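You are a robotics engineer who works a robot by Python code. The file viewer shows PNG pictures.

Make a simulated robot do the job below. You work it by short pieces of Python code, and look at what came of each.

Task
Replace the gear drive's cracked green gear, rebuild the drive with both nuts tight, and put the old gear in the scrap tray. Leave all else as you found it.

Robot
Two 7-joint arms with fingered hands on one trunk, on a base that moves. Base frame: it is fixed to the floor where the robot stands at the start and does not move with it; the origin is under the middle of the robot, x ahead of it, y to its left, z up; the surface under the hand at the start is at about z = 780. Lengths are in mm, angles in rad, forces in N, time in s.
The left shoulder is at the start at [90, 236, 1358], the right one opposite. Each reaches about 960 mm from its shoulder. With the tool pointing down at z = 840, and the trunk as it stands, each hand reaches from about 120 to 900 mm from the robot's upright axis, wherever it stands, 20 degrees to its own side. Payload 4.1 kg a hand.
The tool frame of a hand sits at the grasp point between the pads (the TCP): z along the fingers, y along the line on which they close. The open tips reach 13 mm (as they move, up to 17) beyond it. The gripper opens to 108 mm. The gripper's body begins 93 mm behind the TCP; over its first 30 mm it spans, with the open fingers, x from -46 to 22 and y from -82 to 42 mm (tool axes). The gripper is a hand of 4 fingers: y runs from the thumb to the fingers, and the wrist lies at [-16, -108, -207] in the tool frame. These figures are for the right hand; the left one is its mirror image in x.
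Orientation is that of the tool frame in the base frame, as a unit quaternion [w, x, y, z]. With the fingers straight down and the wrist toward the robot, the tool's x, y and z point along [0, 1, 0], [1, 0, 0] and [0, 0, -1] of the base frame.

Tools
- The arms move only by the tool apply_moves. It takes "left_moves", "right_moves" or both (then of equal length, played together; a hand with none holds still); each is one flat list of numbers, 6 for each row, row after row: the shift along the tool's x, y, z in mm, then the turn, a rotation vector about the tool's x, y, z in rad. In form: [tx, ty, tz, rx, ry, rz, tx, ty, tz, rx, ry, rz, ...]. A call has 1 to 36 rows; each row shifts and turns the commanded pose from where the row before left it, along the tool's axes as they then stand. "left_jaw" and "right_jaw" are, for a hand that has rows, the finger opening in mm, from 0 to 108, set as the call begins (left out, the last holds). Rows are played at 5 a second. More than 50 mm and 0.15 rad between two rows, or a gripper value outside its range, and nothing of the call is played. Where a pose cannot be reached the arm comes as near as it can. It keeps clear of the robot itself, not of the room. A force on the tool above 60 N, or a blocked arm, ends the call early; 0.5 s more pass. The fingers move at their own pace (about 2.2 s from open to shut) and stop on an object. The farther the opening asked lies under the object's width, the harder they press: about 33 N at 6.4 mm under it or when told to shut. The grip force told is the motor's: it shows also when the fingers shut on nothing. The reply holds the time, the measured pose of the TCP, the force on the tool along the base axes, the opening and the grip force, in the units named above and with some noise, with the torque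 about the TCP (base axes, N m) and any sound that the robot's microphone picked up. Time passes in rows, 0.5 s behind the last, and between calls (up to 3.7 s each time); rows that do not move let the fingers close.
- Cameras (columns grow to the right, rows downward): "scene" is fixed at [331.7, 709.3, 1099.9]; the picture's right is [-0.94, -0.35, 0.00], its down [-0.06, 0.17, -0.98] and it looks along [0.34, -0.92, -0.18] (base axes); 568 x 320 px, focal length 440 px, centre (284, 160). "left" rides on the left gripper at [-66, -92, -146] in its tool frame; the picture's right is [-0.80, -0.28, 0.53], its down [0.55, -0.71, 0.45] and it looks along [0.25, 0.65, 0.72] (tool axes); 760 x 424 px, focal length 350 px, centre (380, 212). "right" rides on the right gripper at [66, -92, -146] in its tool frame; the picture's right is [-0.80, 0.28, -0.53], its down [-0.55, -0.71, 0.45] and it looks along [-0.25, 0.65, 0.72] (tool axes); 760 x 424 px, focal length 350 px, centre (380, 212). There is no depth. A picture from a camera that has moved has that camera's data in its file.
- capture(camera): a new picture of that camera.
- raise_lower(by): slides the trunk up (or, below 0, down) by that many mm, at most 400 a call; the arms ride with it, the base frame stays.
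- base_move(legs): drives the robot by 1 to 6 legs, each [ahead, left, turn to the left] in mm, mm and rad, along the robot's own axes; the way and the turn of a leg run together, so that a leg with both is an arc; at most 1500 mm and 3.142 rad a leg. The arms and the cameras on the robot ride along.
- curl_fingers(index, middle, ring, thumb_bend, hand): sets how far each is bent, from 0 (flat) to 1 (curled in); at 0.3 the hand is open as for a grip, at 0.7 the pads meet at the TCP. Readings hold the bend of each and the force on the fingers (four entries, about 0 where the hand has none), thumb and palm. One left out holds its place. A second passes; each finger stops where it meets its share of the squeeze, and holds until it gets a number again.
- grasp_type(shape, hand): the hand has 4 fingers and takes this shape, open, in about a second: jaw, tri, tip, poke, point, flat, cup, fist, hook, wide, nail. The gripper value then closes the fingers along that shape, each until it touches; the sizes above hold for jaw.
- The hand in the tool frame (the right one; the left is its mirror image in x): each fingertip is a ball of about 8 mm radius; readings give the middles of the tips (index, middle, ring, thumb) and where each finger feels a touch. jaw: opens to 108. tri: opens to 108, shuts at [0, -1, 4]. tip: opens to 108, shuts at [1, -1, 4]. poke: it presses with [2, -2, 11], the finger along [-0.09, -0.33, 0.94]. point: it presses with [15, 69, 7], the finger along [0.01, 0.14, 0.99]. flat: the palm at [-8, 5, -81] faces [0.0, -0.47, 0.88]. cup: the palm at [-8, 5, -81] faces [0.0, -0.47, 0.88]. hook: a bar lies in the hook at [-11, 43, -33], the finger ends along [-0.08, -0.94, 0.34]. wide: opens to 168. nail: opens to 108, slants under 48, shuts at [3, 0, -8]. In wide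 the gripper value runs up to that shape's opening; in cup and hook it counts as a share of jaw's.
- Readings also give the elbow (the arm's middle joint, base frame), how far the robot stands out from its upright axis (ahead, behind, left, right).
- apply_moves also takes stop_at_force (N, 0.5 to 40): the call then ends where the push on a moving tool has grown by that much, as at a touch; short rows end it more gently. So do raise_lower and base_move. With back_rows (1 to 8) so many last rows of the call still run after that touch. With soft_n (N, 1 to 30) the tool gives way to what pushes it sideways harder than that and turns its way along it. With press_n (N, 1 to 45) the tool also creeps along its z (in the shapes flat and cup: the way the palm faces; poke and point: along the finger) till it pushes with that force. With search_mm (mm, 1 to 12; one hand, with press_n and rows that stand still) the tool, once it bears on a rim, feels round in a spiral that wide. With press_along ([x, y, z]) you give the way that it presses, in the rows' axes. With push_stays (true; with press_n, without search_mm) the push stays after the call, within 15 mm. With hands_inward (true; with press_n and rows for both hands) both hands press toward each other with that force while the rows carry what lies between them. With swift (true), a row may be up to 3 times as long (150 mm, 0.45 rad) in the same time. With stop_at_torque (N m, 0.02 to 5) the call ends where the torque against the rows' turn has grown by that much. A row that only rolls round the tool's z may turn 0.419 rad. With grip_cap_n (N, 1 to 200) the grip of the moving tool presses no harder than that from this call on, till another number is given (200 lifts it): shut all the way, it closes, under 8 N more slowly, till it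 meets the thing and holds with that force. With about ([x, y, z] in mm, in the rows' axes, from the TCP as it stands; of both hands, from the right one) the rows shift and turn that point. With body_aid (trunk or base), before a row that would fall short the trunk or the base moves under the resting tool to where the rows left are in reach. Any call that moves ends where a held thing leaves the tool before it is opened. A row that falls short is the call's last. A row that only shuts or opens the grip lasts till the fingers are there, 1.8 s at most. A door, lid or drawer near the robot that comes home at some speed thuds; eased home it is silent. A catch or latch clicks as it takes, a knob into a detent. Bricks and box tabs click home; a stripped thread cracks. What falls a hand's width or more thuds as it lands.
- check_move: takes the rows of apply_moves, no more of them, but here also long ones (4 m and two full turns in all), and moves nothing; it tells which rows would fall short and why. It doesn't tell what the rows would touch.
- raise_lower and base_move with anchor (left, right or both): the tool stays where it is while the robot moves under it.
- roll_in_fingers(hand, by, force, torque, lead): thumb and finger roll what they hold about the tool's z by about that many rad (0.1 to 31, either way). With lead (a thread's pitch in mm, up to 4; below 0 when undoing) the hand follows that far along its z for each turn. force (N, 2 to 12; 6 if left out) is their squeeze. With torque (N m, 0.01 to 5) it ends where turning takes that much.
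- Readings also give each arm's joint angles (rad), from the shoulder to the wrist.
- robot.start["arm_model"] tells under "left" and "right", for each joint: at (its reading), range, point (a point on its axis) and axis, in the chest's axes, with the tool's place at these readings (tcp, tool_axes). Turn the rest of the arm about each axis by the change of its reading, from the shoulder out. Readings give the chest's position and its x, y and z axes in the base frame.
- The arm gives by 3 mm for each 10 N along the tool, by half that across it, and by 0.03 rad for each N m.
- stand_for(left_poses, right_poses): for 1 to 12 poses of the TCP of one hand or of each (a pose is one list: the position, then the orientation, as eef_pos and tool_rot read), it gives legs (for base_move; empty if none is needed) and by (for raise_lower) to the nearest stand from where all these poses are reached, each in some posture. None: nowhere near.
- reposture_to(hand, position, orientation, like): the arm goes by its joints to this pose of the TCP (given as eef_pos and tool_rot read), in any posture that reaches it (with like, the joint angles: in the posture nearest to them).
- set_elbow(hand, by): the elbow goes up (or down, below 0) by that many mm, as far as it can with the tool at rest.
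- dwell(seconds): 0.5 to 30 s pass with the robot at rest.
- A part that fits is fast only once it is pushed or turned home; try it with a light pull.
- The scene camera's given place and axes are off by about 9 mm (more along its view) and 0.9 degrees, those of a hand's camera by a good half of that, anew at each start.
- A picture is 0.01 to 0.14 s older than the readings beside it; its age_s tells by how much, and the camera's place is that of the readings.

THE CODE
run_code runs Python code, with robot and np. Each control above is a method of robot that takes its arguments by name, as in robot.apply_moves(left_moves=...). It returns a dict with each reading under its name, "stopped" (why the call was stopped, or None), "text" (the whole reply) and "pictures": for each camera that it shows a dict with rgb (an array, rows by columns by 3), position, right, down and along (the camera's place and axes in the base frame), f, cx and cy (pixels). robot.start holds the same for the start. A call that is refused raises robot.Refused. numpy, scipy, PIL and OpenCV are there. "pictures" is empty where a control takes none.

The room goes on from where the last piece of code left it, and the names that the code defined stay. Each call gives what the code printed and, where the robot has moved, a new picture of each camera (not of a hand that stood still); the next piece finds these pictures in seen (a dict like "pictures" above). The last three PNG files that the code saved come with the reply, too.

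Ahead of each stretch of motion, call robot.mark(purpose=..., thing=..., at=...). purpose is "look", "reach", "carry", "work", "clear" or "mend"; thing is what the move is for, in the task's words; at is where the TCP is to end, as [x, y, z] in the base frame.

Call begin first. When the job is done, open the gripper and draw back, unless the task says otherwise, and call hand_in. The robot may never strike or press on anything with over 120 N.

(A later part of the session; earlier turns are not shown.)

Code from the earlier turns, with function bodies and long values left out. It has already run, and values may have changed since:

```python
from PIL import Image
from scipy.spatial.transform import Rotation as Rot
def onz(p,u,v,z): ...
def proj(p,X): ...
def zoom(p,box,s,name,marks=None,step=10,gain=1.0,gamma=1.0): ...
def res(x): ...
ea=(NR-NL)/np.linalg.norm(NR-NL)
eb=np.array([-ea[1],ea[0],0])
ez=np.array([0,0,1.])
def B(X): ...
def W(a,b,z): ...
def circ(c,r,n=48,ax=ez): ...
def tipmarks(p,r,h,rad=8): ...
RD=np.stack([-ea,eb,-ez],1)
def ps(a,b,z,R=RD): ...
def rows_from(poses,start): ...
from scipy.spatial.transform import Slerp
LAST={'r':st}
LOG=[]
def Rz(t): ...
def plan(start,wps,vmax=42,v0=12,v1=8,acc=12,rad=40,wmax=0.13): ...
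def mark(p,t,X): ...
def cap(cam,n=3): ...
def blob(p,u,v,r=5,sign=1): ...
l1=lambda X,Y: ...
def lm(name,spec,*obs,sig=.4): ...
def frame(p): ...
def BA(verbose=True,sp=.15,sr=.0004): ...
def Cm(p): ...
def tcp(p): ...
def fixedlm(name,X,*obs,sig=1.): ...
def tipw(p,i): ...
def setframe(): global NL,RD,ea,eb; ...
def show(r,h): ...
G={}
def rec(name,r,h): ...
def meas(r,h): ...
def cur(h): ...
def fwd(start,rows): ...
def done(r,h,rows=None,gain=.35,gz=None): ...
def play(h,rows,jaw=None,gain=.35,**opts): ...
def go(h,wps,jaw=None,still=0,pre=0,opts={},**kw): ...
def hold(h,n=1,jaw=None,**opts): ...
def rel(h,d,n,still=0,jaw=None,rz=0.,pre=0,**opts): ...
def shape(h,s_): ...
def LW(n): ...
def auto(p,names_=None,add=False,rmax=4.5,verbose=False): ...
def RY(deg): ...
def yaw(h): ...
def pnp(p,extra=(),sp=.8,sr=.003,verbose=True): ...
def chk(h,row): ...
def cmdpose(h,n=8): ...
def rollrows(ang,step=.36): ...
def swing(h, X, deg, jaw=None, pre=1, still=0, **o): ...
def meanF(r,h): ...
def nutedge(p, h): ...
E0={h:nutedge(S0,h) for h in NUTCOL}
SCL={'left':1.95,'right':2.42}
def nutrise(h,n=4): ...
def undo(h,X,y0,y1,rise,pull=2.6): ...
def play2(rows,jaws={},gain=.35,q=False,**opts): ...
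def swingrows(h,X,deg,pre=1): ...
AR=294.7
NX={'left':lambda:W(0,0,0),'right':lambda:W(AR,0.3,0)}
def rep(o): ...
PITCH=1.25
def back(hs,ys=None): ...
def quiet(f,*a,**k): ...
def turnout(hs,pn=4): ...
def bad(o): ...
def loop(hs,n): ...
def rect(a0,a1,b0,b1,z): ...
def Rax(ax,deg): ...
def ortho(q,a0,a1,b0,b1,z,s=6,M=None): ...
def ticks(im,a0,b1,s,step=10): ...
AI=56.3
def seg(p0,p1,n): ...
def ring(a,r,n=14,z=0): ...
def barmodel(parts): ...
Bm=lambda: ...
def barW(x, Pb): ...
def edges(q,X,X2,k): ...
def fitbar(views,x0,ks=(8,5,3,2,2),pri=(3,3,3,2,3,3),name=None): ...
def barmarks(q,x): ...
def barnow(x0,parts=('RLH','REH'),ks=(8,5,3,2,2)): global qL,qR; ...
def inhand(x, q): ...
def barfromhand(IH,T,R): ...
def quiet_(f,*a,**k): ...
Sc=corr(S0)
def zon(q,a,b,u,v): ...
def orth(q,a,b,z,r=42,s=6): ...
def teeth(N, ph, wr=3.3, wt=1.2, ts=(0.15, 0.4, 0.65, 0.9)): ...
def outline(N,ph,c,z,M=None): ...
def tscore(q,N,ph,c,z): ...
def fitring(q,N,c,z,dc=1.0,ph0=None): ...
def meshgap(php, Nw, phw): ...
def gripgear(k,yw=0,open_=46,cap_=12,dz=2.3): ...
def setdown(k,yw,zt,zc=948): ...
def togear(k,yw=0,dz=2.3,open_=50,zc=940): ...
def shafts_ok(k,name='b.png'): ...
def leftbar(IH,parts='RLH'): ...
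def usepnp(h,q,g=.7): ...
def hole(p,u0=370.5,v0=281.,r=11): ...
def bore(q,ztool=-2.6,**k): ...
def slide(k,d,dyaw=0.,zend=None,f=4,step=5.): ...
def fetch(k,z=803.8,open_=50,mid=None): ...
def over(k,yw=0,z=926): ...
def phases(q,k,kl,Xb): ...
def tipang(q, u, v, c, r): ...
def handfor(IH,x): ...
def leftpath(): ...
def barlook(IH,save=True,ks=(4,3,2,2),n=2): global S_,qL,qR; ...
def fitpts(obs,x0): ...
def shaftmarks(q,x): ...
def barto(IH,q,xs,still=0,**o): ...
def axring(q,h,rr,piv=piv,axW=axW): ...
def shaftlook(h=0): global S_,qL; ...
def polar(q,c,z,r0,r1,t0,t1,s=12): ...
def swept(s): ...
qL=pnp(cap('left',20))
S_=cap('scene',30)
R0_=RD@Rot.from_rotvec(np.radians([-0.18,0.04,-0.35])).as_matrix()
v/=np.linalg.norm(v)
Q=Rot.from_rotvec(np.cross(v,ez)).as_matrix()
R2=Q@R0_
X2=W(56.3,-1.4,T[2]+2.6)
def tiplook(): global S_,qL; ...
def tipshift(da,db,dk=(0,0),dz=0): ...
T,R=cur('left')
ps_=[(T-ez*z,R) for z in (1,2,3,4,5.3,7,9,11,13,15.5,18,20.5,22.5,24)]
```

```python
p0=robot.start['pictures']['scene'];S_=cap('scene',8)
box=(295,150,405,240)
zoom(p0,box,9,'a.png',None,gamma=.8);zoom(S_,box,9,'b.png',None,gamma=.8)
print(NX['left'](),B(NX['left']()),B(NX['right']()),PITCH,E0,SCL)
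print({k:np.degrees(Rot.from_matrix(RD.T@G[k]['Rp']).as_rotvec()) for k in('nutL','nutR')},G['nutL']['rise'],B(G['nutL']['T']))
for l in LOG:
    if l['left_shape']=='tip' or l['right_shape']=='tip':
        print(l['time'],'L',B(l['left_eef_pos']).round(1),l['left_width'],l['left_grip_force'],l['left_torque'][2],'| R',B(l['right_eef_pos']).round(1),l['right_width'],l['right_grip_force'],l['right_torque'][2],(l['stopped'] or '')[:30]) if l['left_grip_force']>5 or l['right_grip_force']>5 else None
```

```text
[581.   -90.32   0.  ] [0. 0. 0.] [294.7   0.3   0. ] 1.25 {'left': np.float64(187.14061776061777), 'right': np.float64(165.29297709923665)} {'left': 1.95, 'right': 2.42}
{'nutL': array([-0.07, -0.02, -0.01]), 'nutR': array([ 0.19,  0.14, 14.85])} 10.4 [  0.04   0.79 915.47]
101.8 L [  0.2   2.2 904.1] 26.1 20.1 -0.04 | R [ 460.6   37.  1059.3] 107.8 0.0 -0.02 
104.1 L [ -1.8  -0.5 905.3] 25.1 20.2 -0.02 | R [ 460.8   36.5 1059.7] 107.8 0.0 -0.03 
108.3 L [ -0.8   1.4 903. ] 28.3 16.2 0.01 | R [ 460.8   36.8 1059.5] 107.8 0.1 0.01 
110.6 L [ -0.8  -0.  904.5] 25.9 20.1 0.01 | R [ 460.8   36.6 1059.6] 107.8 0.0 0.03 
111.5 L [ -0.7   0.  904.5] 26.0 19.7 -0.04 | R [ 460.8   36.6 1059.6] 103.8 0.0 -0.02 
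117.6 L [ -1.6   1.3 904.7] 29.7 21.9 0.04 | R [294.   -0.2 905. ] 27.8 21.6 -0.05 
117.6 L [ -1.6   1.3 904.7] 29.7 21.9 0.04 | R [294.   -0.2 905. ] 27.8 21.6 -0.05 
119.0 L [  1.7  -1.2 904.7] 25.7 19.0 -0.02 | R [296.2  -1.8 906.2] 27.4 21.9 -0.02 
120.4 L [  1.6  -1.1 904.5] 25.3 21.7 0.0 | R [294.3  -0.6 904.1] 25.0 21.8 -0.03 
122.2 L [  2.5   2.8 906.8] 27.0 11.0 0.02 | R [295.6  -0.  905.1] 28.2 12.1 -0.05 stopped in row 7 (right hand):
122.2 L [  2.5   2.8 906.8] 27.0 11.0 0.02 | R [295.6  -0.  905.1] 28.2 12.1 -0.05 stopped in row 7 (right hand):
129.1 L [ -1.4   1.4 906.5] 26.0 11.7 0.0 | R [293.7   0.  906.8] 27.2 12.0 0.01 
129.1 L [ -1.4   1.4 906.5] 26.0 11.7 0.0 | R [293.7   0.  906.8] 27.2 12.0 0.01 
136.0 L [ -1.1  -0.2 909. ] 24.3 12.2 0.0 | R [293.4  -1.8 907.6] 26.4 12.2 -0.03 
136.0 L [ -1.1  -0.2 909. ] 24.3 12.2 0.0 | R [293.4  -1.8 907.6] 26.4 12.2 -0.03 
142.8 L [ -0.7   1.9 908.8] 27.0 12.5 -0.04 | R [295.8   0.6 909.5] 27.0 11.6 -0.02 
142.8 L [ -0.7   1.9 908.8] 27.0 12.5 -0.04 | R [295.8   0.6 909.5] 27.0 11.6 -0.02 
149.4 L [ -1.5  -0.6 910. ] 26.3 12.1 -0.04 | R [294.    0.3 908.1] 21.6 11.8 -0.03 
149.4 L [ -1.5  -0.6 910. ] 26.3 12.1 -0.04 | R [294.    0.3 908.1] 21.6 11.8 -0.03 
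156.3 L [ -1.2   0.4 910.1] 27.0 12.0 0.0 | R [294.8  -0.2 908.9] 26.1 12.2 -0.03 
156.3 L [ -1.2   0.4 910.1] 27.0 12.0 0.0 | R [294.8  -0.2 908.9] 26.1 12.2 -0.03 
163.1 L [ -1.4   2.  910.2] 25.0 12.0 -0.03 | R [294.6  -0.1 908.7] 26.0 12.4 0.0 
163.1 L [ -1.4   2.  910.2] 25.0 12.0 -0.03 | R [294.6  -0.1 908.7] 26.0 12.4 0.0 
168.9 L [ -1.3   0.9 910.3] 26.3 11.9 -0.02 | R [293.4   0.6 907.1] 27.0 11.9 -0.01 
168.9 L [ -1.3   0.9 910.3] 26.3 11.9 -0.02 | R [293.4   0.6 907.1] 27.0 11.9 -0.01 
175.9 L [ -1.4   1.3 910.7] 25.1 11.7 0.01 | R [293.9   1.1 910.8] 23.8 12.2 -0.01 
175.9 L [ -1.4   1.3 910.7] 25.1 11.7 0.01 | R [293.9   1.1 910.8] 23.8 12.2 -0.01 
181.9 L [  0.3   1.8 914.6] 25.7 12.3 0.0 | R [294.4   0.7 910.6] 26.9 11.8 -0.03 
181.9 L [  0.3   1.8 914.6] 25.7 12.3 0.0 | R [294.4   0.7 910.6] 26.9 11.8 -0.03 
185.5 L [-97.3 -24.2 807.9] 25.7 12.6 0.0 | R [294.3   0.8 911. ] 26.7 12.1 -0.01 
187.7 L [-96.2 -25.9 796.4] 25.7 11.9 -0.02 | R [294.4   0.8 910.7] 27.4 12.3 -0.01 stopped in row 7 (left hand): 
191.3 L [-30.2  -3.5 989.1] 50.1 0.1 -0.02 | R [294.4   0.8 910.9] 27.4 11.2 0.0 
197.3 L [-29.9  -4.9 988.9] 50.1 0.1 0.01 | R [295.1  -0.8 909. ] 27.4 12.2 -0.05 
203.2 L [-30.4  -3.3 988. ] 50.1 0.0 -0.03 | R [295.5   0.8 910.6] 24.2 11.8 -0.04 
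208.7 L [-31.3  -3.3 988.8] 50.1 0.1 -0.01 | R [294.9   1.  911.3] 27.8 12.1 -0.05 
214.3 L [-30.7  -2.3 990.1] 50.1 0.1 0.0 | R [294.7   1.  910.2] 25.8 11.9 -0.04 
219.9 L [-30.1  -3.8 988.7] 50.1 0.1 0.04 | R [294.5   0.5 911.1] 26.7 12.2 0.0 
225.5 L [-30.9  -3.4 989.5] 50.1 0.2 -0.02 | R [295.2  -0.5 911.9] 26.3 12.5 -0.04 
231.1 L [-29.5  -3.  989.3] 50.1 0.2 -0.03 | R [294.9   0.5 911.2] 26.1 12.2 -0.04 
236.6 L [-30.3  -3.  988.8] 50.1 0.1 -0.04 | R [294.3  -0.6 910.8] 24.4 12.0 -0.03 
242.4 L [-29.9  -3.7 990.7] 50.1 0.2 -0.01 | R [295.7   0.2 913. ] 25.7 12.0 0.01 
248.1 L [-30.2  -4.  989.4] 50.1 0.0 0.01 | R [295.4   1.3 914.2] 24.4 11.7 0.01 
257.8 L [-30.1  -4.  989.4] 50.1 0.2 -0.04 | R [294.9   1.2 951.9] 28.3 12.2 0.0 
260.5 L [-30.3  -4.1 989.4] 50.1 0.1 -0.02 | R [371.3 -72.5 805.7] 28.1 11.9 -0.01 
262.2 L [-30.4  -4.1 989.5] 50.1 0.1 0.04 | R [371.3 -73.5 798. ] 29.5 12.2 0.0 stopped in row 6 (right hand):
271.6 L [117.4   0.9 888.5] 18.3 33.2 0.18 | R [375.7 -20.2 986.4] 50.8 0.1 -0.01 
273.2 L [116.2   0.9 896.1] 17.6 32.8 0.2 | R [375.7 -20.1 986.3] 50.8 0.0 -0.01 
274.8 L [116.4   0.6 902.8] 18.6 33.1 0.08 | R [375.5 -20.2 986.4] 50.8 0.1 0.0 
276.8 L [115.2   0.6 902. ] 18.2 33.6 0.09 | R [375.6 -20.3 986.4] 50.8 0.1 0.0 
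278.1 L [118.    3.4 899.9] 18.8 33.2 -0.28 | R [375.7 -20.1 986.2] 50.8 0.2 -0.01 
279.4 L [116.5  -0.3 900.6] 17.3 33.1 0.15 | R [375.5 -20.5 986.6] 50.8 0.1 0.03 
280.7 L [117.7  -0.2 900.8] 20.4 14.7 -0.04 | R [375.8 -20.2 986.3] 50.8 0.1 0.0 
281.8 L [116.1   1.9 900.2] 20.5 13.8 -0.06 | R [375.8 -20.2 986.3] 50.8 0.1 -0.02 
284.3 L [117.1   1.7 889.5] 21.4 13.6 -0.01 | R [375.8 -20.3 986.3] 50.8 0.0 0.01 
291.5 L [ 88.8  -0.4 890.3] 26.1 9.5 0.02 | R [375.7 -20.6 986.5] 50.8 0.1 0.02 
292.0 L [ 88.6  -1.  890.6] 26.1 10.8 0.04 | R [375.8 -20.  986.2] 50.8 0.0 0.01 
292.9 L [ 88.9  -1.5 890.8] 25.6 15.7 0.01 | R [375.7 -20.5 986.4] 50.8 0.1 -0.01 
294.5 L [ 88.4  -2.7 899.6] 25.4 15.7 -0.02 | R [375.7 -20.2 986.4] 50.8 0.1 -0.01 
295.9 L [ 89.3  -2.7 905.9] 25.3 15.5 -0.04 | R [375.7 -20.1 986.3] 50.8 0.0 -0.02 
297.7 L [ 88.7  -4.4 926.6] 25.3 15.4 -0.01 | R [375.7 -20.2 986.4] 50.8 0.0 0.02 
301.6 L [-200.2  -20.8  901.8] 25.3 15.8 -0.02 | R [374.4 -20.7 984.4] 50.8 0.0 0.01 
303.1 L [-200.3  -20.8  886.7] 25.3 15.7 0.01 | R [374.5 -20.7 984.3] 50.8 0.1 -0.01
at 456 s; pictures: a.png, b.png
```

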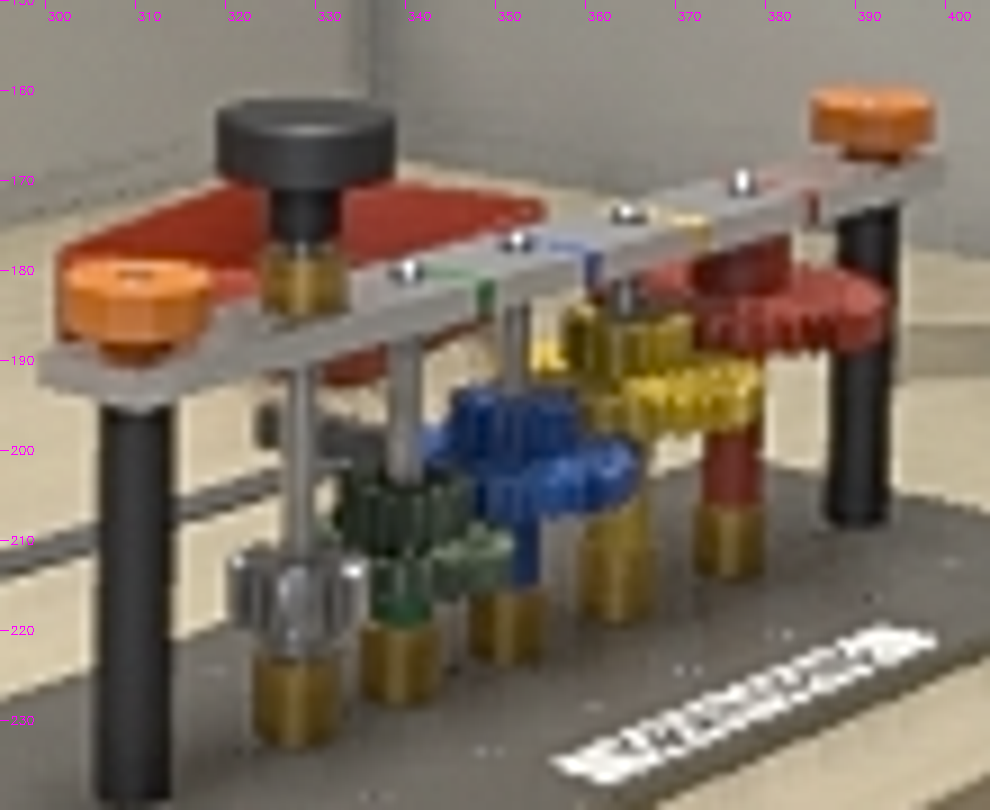

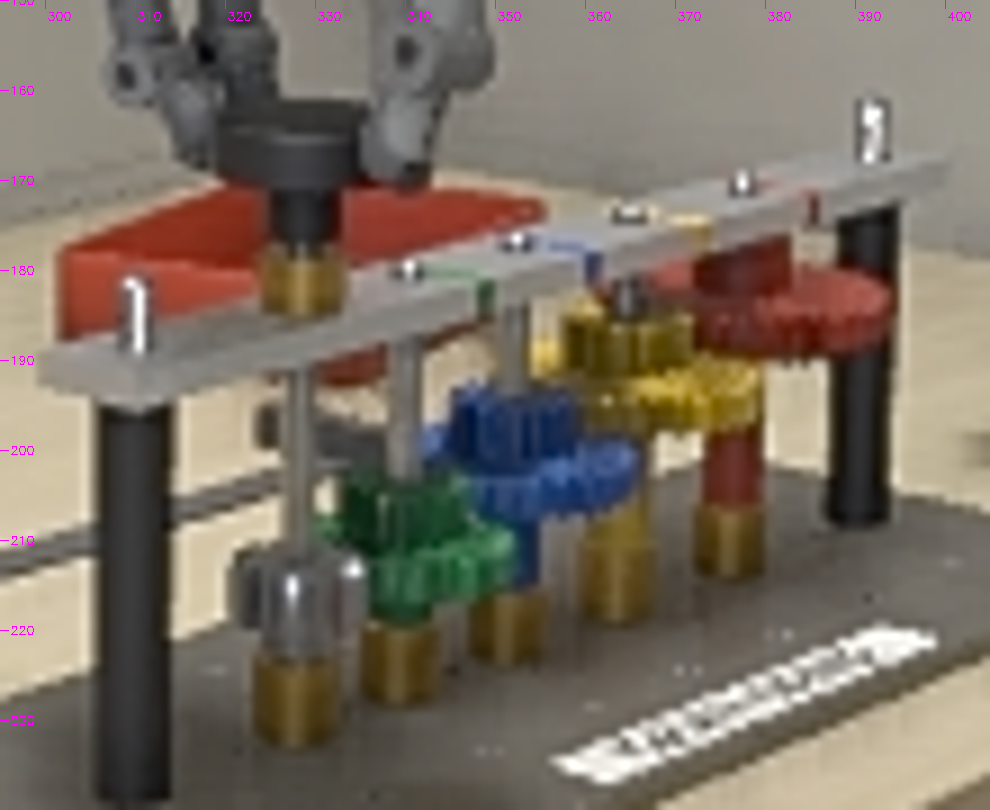

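```python
usepnp('left',qL,.8);T,R=cur('left')
mark('clear','knob',W(44,-3,968))
r=go('left',[(T+ez*22,RD,10),(W(44,-3,968),RD)],jaw=56,pre=2,v0=6,v1=8,vmax=16,acc=6)
try:
    r=robot.grasp_type(shape='tip',hand='both');print(r['text'][-300:],r['left_shape'],r['right_shape'])
except Exception as e:
    print('refused',e);shape('left','tip');shape('right','tip')
qL=pnp(cap('left',4));qR=pnp(cap('right',4))
for h,q,k in(('left',qL,'nutL'),('right',qR,'nutR')):
    X=G[k]['Tp'].copy();X[2]=801;u,v=proj(q,X);print(h,u,v)
    zoom(q,(int(u)-40,int(v)-40,int(u)+40,int(v)+40),8,h[0]+'.png',[np.array([u,v])],gamma=.8)
```

```text
t=459.1 left est=[ 43.81  -3.01 968.18] pred=[ 44.  -3. 968.] read=[ 44.24  -3.66 967.9 ] cam=[ 42.65  -2.42 969.14] rot=[ 0.06 -0.08  0.15]
   Fabz=[-0.54  1.18 -0.7 ] Mabz=[0.01, -0.02, -0.01] w=55.3 g=0.2 stop=None
   tips [[-10.2, 35.7, 3.9], [9.3, 35.0, 4.8], [27.9, -8.7, -60.2], [3.5, -36.4, 2.8]] ff [0.1, 0.1, 0.1, 0.0, 0.1, 0.0]
   > stops so far: 1
refused no such shape or hand
t=460.0 left est=[ 43.74  -3.   968.26] pred=[ 43.81  -3.01 968.18] read=[ 44.42  -3.57 967.8 ] cam=[ 42.84  -2.4  969.01] rot=[ 0.13 -0.03  0.18]
   Fabz=[-0.31 -0.03 -0.4 ] Mabz=[-0.02, 0.0, 0.01] w=102.7 g=0.1 stop=None
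   tips [[-1.3, 60.9, 2.4], [10.0, -4.2, -46.9], [27.9, -8.7, -60.2], [6.9, -61.0, 2.0]] ff [0.0, 0.1, 0.0, 0.0, 0.0, 0.0]
   > stops so far: 1
t=460.9 right est=[375.09 -20.04 985.28] pred=[375.15 -20.16 985.19] read=[375.48 -19.79 986.3 ] cam=[374.47 -19.81 984.6 ] rot=[ 0.08 -0.41  9.84]
   Fabz=[-0.49  0.11  0.  ] Mabz=[0.03, -0.01, -0.01] w=101.3 g=0.1 stop=None
   tips [[1.5, 61.0, 3.7], [-9.6, -4.3, -49.0], [-26.7, -7.2, -59.6], [-7.4, -59.5, 2.0]] ff [0.0, 0.0, 0.1, 0.0, 0.0, 0.1]
   > stops so far: 1
pnp n 8 cost 1.3 TCP [ 43.75  -2.61 968.06] rot [0.13, -0.1, 0.15]
pnp n 1 cost 0.4 TCP [375.08 -20.18 984.6 ] rot [0.21, -0.52, 9.89]
left 360.0611904200316 425.4546275952075
right 234.64019411251738 411.98077493015785
at 463 s; pictures: scene, right, left, l.png, r.png
```

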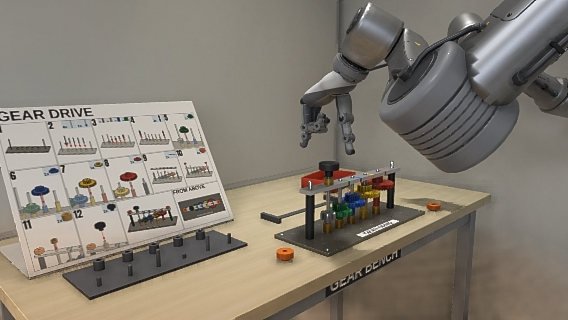

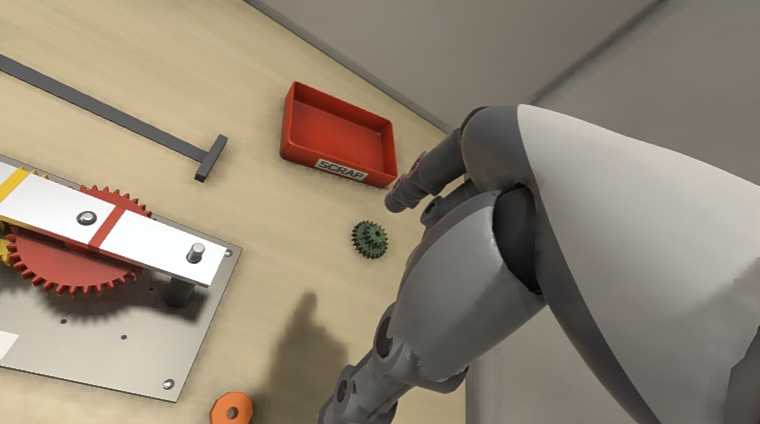

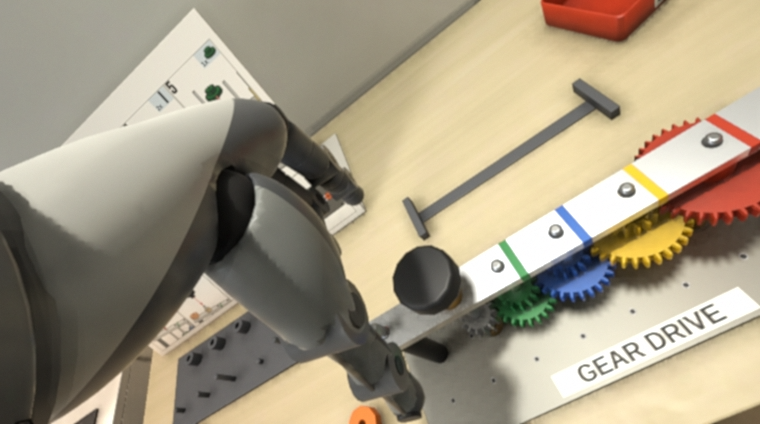

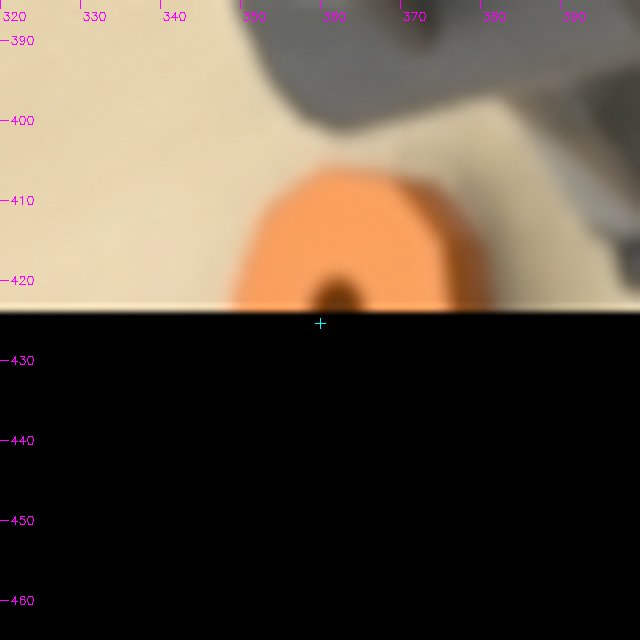

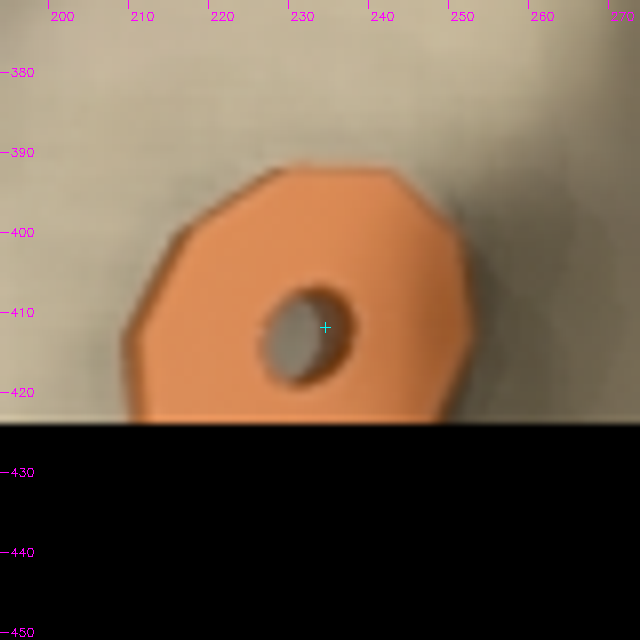

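```python
usepnp('left',qL,.8);usepnp('right',qR,.5)
NL_=onz(qL,362.2,424.2,800.5);NR_=onz(qR,232.3,413,800.5);print(B(NL_),B(NR_))
XL=(NL_+G['nutL']['Tp'])/2;XR=(NR_+G['nutR']['Tp'])/2;XL[2]=XR[2]=797.8
sL=cur('left');sR=cur('right')
rl=rows_from(plan(sL,[(W(-92,-25,966),RD,70),(XL+ez*30,RD,10),(XL,RD)],v0=10,v1=4,acc=9),sL)
rr=rows_from(plan(sR,[(XR+ez*75,RY(15),40),(XR,RY(15))],v0=6,v1=4,acc=5,vmax=26),sR);print(len(rl)/6,len(rr)/6)
mark('reach','both nuts',XL)
o=play2({'left':rl,'right':rr},{'left':48,'right':48})
print('elbow',B(LAST['r']['right_elbow']))
qL=pnp(cap('left',4));qR=pnp(cap('right',4))
zoom(qL,(310,200,450,350),6,'l.png',[proj(qL,qL['T']+ez*3)],gamma=.8);zoom(qR,(310,200,450,350),6,'r.png',[proj(qR,qR['T']+ez*3)],gamma=.8)
```

```text
[-93.54 -25.89 800.5 ] [370.13 -74.05 800.5 ]
11.0 12.0
t=466.7 left est=[-94.5  -25.81 797.82] pred=[-94.67 -26.01 797.8 ] read=[-94.38 -25.34 797.7 ] cam=[-93.97 -25.54 798.04] rot=[-0.03  0.25 -0.25]
   Fabz=[ 0.45 -0.02  0.4 ] Mabz=[0.01, -0.0, 0.0] w=47.4 g=0.0 stop=None
   tips [[0.0, 31.5, 4.1], [9.0, -4.1, -50.8], [27.9, -8.7, -60.2], [2.8, -31.6, 3.4]] ff [0.0, 0.1, 0.1, 0.0, 0.0, 0.1]
   > stops so far: 1
t=466.7 right est=[370.62 -73.52 798.27] pred=[370.82 -73.58 797.8 ] read=[370.14 -73.16 799.3 ] cam=[370.34 -73.69 798.99] rot=[ 0.08  0.04 14.77]
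   Fabz=[0.41 0.07 0.2 ] Mabz=[-0.02, -0.02, 0.01] w=47.0 g=0.1 stop=None
   tips [[0.1, 31.2, 4.4], [-9.1, -4.0, -51.5], [-27.1, -7.5, -59.8], [-3.1, -32.0, 3.1]] ff [0.0, 0.0, 0.0, 0.0, 0.0, 0.1]
   > stops so far: 1
elbow [ 536.42 -470.56 1017.4 ]
pnp n 4 cost 1.0 TCP [-94.41 -25.42 798.96] rot [-0.17, 0.39, -0.34]
pnp n 2 cost 0.7 TCP [370.04 -73.99 799.3 ] rot [0.02, 0.06, 14.87]
at 467 s; pictures: scene, right, left, l.png, r.png
```

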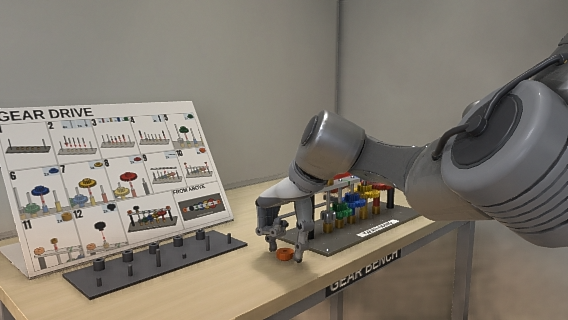

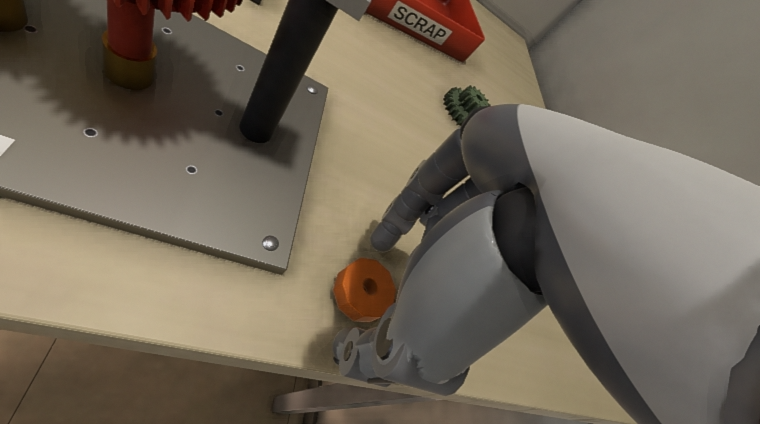

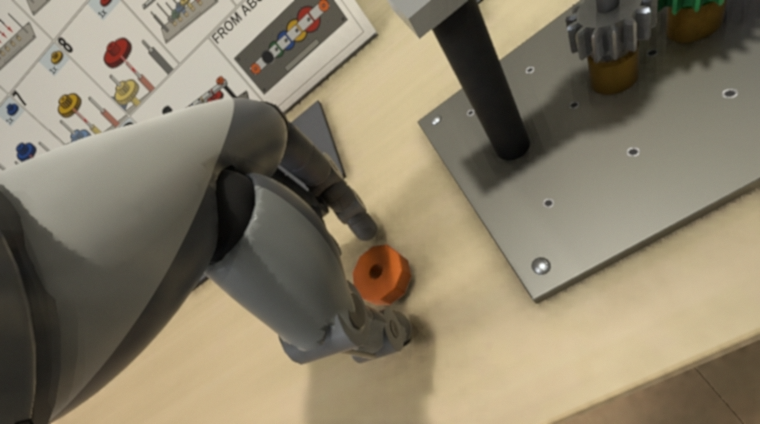

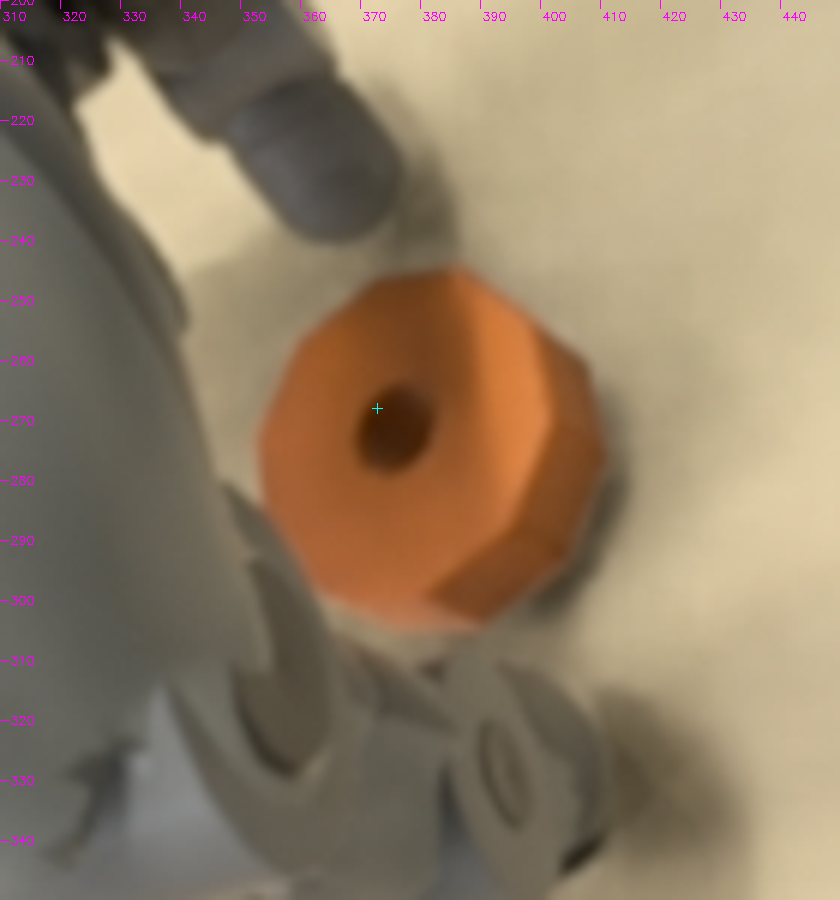

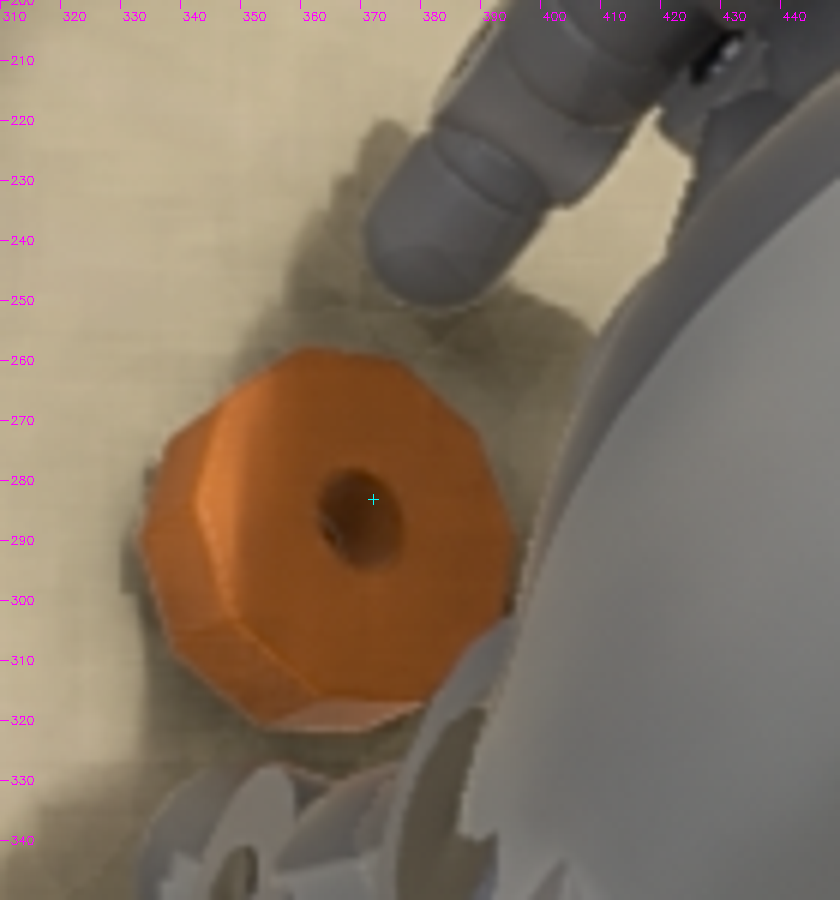

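```python
hl=hole(qL,375.7,271.5);hr=hole(qR,370,286.5,r=12);print(hl,hr)
for z in (798.5,799.5,800.5):
    a=onz(qL,hl[0],hl[1],z);b=onz(qR,hr[0],hr[1],z)
    print(z,B(a),qL['R'].T@(a-qL['T']),B(b),qR['R'].T@(b-qR['T']))
# nut corners on the top face
for q,h,pts in((qL,hl,[(386.5,244.5),(399,254),(402,269),(395.5,286.5),(381,299.5),(362.5,298),(353,274),(360,257),(373,246.5)]),(qR,hr,[(361,258),(377,260.5),(390,272.5),(395.5,289),(347,266),(343,284),(349.5,304),(365,316.5)])):
    c=B(onz(q,h[0],h[1],800));print([(round(float(np.hypot(*(B(onz(q,u,v,800))-c)[:2])),1),round(float(np.degrees(np.arctan2(*(B(onz(q,u,v,800))-c)[1::-1]))%360))) for u,v in pts])
print(proj(Sc,W(0,0,906)),proj(Sc,W(0,0,908)))
```

```text
(375.8103942871094, 271.671630859375, (10.938880920410156, 13.886171340942383)) (370.3384094238281, 286.525390625, (12.972631454467773, 16.394906997680664))
798.5 [-95.05 -25.93 798.5 ] [ 0.64 -0.52  0.46] [371.18 -74.23 798.5 ] [-1.16  0.06  0.8 ]
799.5 [-94.6  -26.61 799.5 ] [ 0.2  -1.19 -0.54] [370.62 -74.69 799.5 ] [-0.73 -0.53 -0.2 ]
800.5 [-94.15 -27.29 800.5 ] [-0.24 -1.87 -1.55] [370.06 -75.16 800.5 ] [-0.31 -1.12 -1.2 ]
[(15.8, 45), (15.9, 5), (16.0, 333), (15.8, 299), (15.9, 262), (15.2, 218), (15.2, 153), (15.4, 114), (15.5, 78)]
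[(15.4, 117), (15.7, 80), (15.8, 44), (15.5, 10), (15.9, 154), (15.4, 191), (15.6, 228), (15.7, 264)]
[310.35 180.82] [310.36 179.81]
at 467 s; pictures: none, as the robot has not moved
```

```python
usepnp('left',qL,.8);usepnp('right',qR,.7)
rows={}
for h,X in(('left',W(-94.95,-25.8,797.6)),('right',W(370.9,-74.1,797.6))):
    s_=cur(h);rows[h]=rows_from([(X,s_[1])],s_)+[0.]*12
o=play2(rows,{'left':15,'right':15},gain=0,grip_cap_n=12)
if min(o[h][h+'_width'] for h in o)>20:
    YR={'left':(-42,50),'right':(-20,55)}
    sL=cur('left');sR=cur('right');tl=sL[0].copy();tl[2]=946;tr=sR[0].copy();tr[2]=946
    rl=[0.]*6+rows_from(plan(sL,[(tl,RY(-12),45),(W(0,0,946),RY(-42),14),(W(0,0,925.5),RY(-42))],v0=8,v1=4,acc=9),sL)+[0.]*6
    rr=[0.]*6+rows_from(plan(sR,[(tr,RY(5),45),(W(AR,0,946),RY(-18),14),(W(AR,0,925.5),RY(-18))],v0=8,v1=4,acc=9),sR)+[0.]*6
    mark('carry','both nuts',W(0,0,910))
    o=play2({'left':rl,'right':rr})
    print('elbow',B(LAST['r']['right_elbow']))
    qL=pnp(cap('left',5));qR=pnp(cap('right',5));S_=cap('scene',10)
    zoom(qL,(320,220,480,360),6,'l.png',[proj(qL,W(0,0,905.5)),proj(qL,W(0,0,926))],gamma=.8);zoom(qR,(280,220,440,360),6,'r.png',[proj(qR,W(AR,0,905.5)),proj(qR,W(AR,0,926))],gamma=.8)
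    zoom(S_,(290,135,410,200),10,'c.png',[proj(Sc,W(a,0,z)) for a in(0,AR) for z in(905.5,926)],gamma=.8)
```

```text
t=467.8 left est=[-94.95 -25.8  797.6 ] pred=[-94.95 -25.8  797.6 ] read=[-94.51 -25.29 796.3 ] cam=[-95.02 -27.11 797.22] rot=[-0.11  0.26 -0.23]
   Fabz=[-0.11 -0.49 -0.4 ] Mabz=[-0.02, -0.03, -0.02] w=29.0 g=12.5 stop=None
   tips [[-0.3, 21.4, 3.7], [9.3, -4.0, -53.6], [27.2, -9.4, -62.5], [0.8, -20.8, 2.6]] ff [9.0, 0.0, 0.1, 0.0, 9.0, 0.0]
   > left_touch: [[1.0, 16.4, 3.9], -, -, [0.1, -14.8, 3.0]]
   > stops so far: 1
t=467.8 right est=[370.9 -74.1 797.6] pred=[370.9 -74.1 797.6] read=[370.76 -73.31 798.8 ] cam=[370.86 -73.8  798.51] rot=[ 0.08  0.03 14.77]
   Fabz=[-0.21  0.23 -0.1 ] Mabz=[0.02, -0.0, -0.02] w=27.0 g=12.2 stop=None
   tips [[0.4, 19.7, 3.9], [-9.2, -3.8, -52.4], [-26.6, -7.2, -61.3], [-0.7, -21.9, 2.5]] ff [6.9, 0.0, 0.1, 0.0, 7.0, 0.1]
   > right_touch: [[0.0, 14.3, 3.7], -, -, [-0.8, -15.8, 3.0]]
   > stops so far: 1
t=470.1 left est=[-55.74 -17.08 942.71] pred=[  0.    0.  925.5] read=[-70.4  -22.05 943.  ] cam=[-68.95 -20.66 942.42] rot=[ -0.19  -0.41 -19.18]
   Fabz=[ 0.23  0.21 -0.5 ] Mabz=[0.02, -0.01, 0.0] w=26.8 g=12.0 stop=stopped in row 10 (right hand): the held thing left the tool; the commanded pose is now the measured one
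   tips [[-1.1, 19.8, 3.4], [9.8, -3.8, -63.9], [27.2, -3.9, -71.8], [0.7, -20.8, 2.5]] ff [11.2, 0.0, 0.0, 0.0, 11.3, 0.1]
   > left_touch: [[0.1, 16.1, 4.1], -, -, [-0.2, -15.1, 3.5]]
   > heard: thud
   > stops so far: 1
   > stopped in row 10 (right hand): the held thing left the tool; the commanded pose is now the measured one
t=470.1 right est=[335.53 -39.49 945.31] pred=[294.7  -0.  925.5] read=[344.25 -51.41 947.4 ] cam=[347.22 -47.32 943.21] rot=[-0.14 -0.35 -2.2 ]
   Fabz=[ 0.29 -0.64  0.1 ] Mabz=[0.01, -0.0, -0.04] w=15.1 g=12.1 stop=stopped in row 10 (right hand): the held thing left the tool; the commanded pose is now the measured one
   tips [[1.1, 11.1, 3.7], [-8.4, -3.7, -51.6], [-27.1, -6.8, -61.7], [-0.6, -12.8, 1.9]] ff [0.1, 0.0, 0.0, 0.1, 0.1, 0.1]
   > heard: thud
   > stops so far: 1
   > stopped in row 10 (right hand): the held thing left the tool; the commanded pose is now the measured one
elbow [ 589.62 -388.35 1049.6 ]
pnp n 4 cost 0.5 TCP [-69.2  -19.61 942.07] rot [-0.03, -0.27, -19.2]
pnp n 3 cost 0.3 TCP [346.22 -48.73 944.99] rot [0.03, -0.31, -2.18]
at 471 s; pictures: scene, right, left, l.png, r.png, c.png
```

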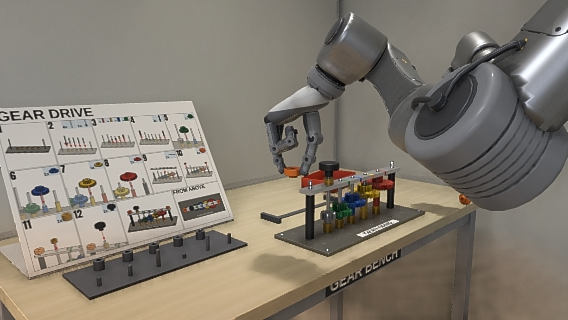

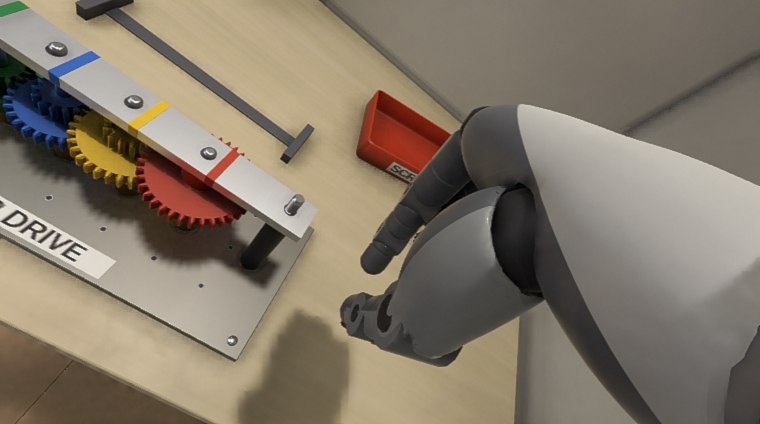

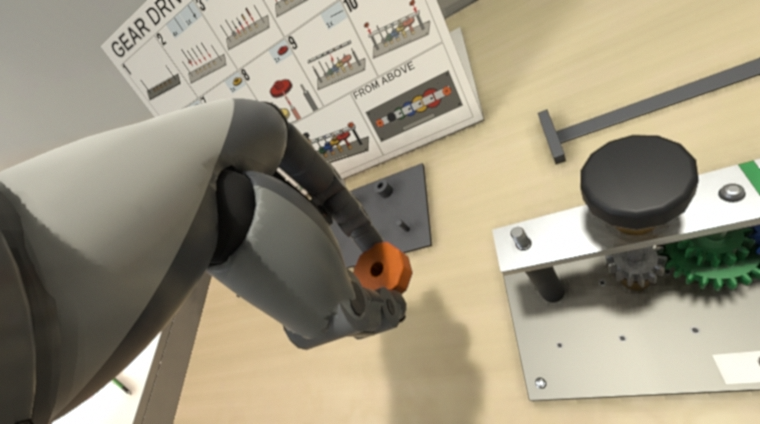

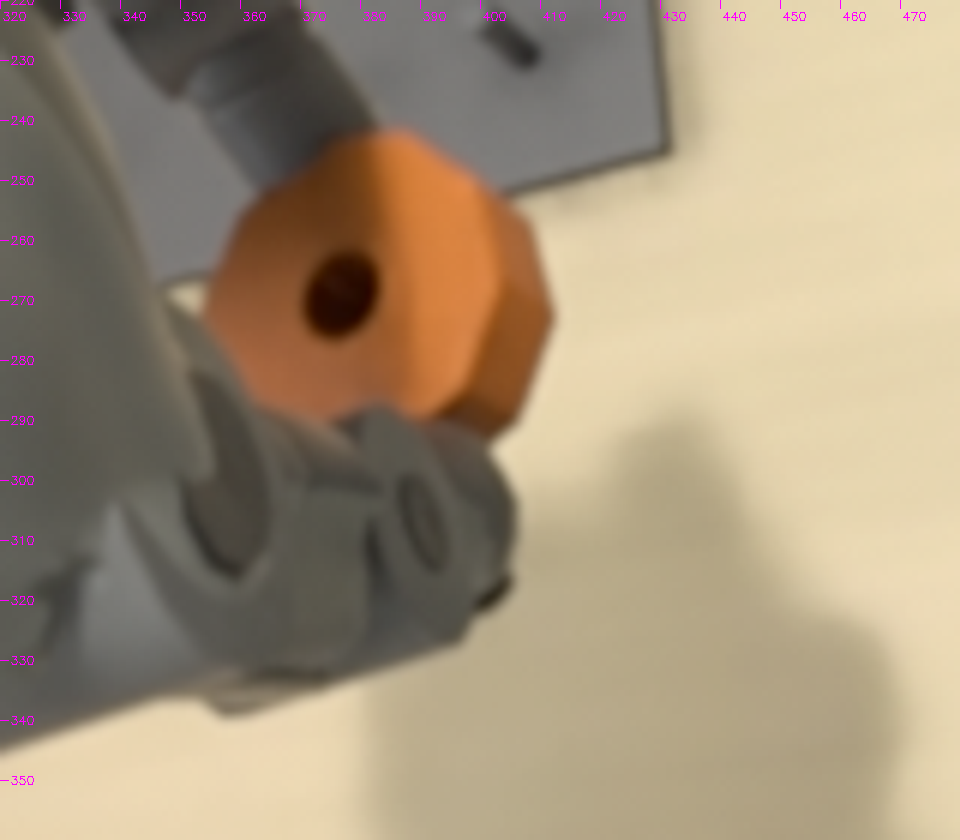

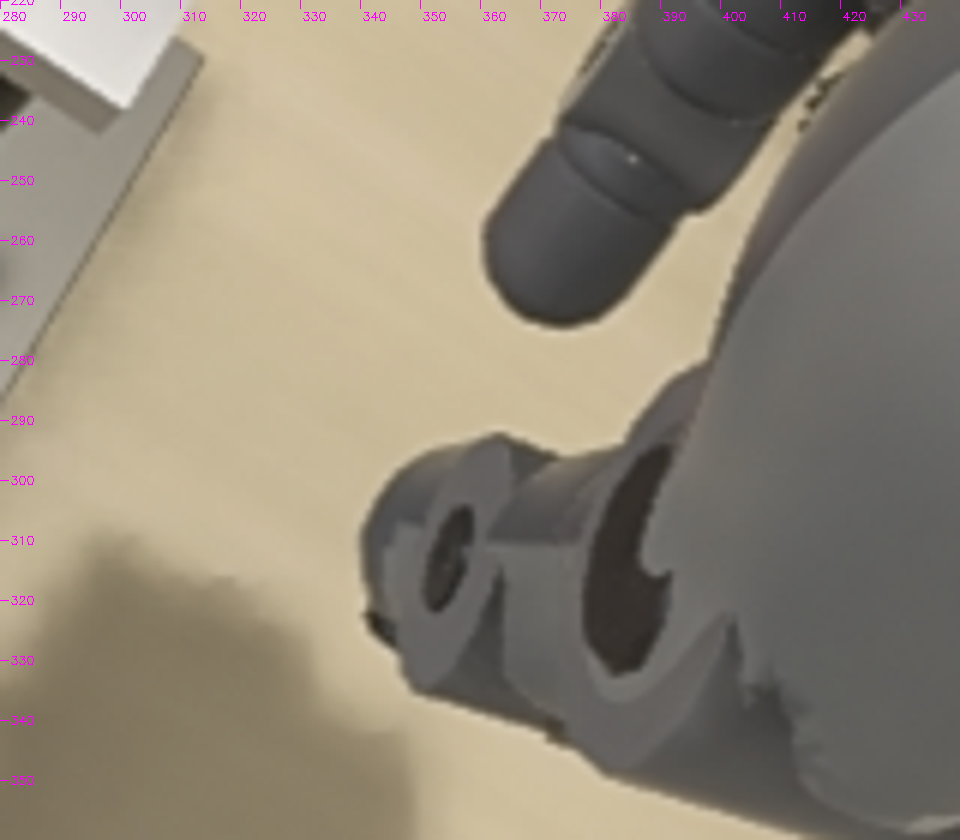

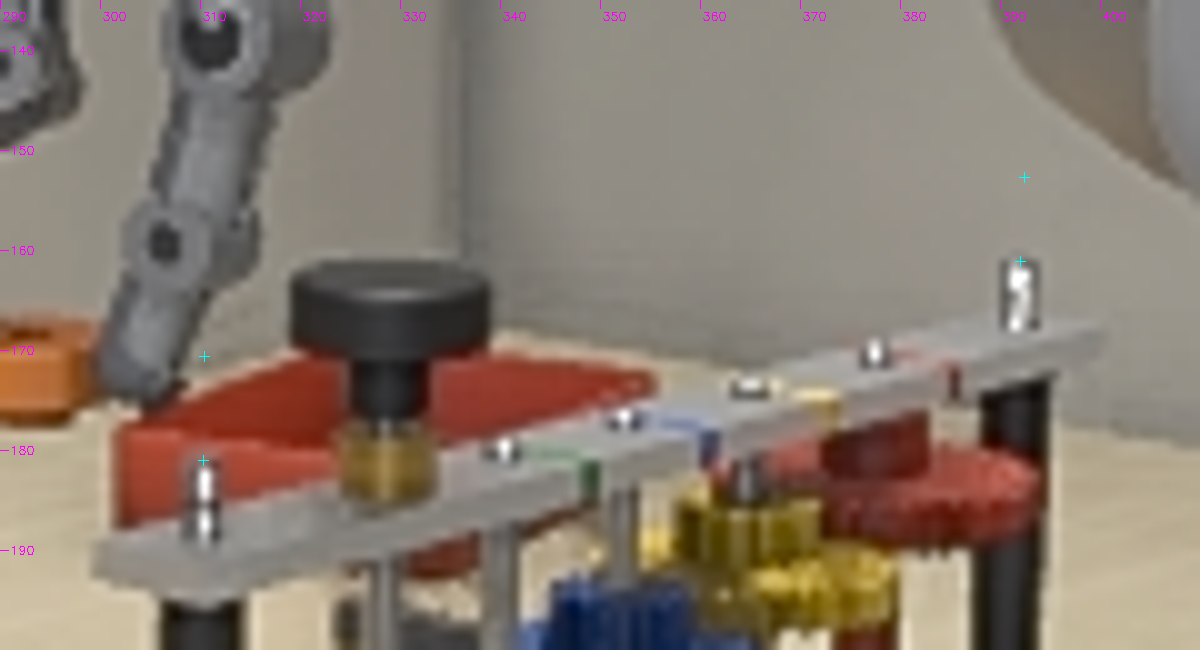

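```python
S_=cap('scene',4);print(robot.capture(camera='scene').get('time'))
zoom(S_,(400,150,540,260),8,'a.png',None,gamma=.7)
Image.fromarray(S_['rgb']).resize((1136,640),Image.BICUBIC).save('b.png')
qR=cap('right',3);Image.fromarray(qR['rgb']).save('c.png')
```

```text
None
at 471 s; pictures: a.png, b.png, c.png
```

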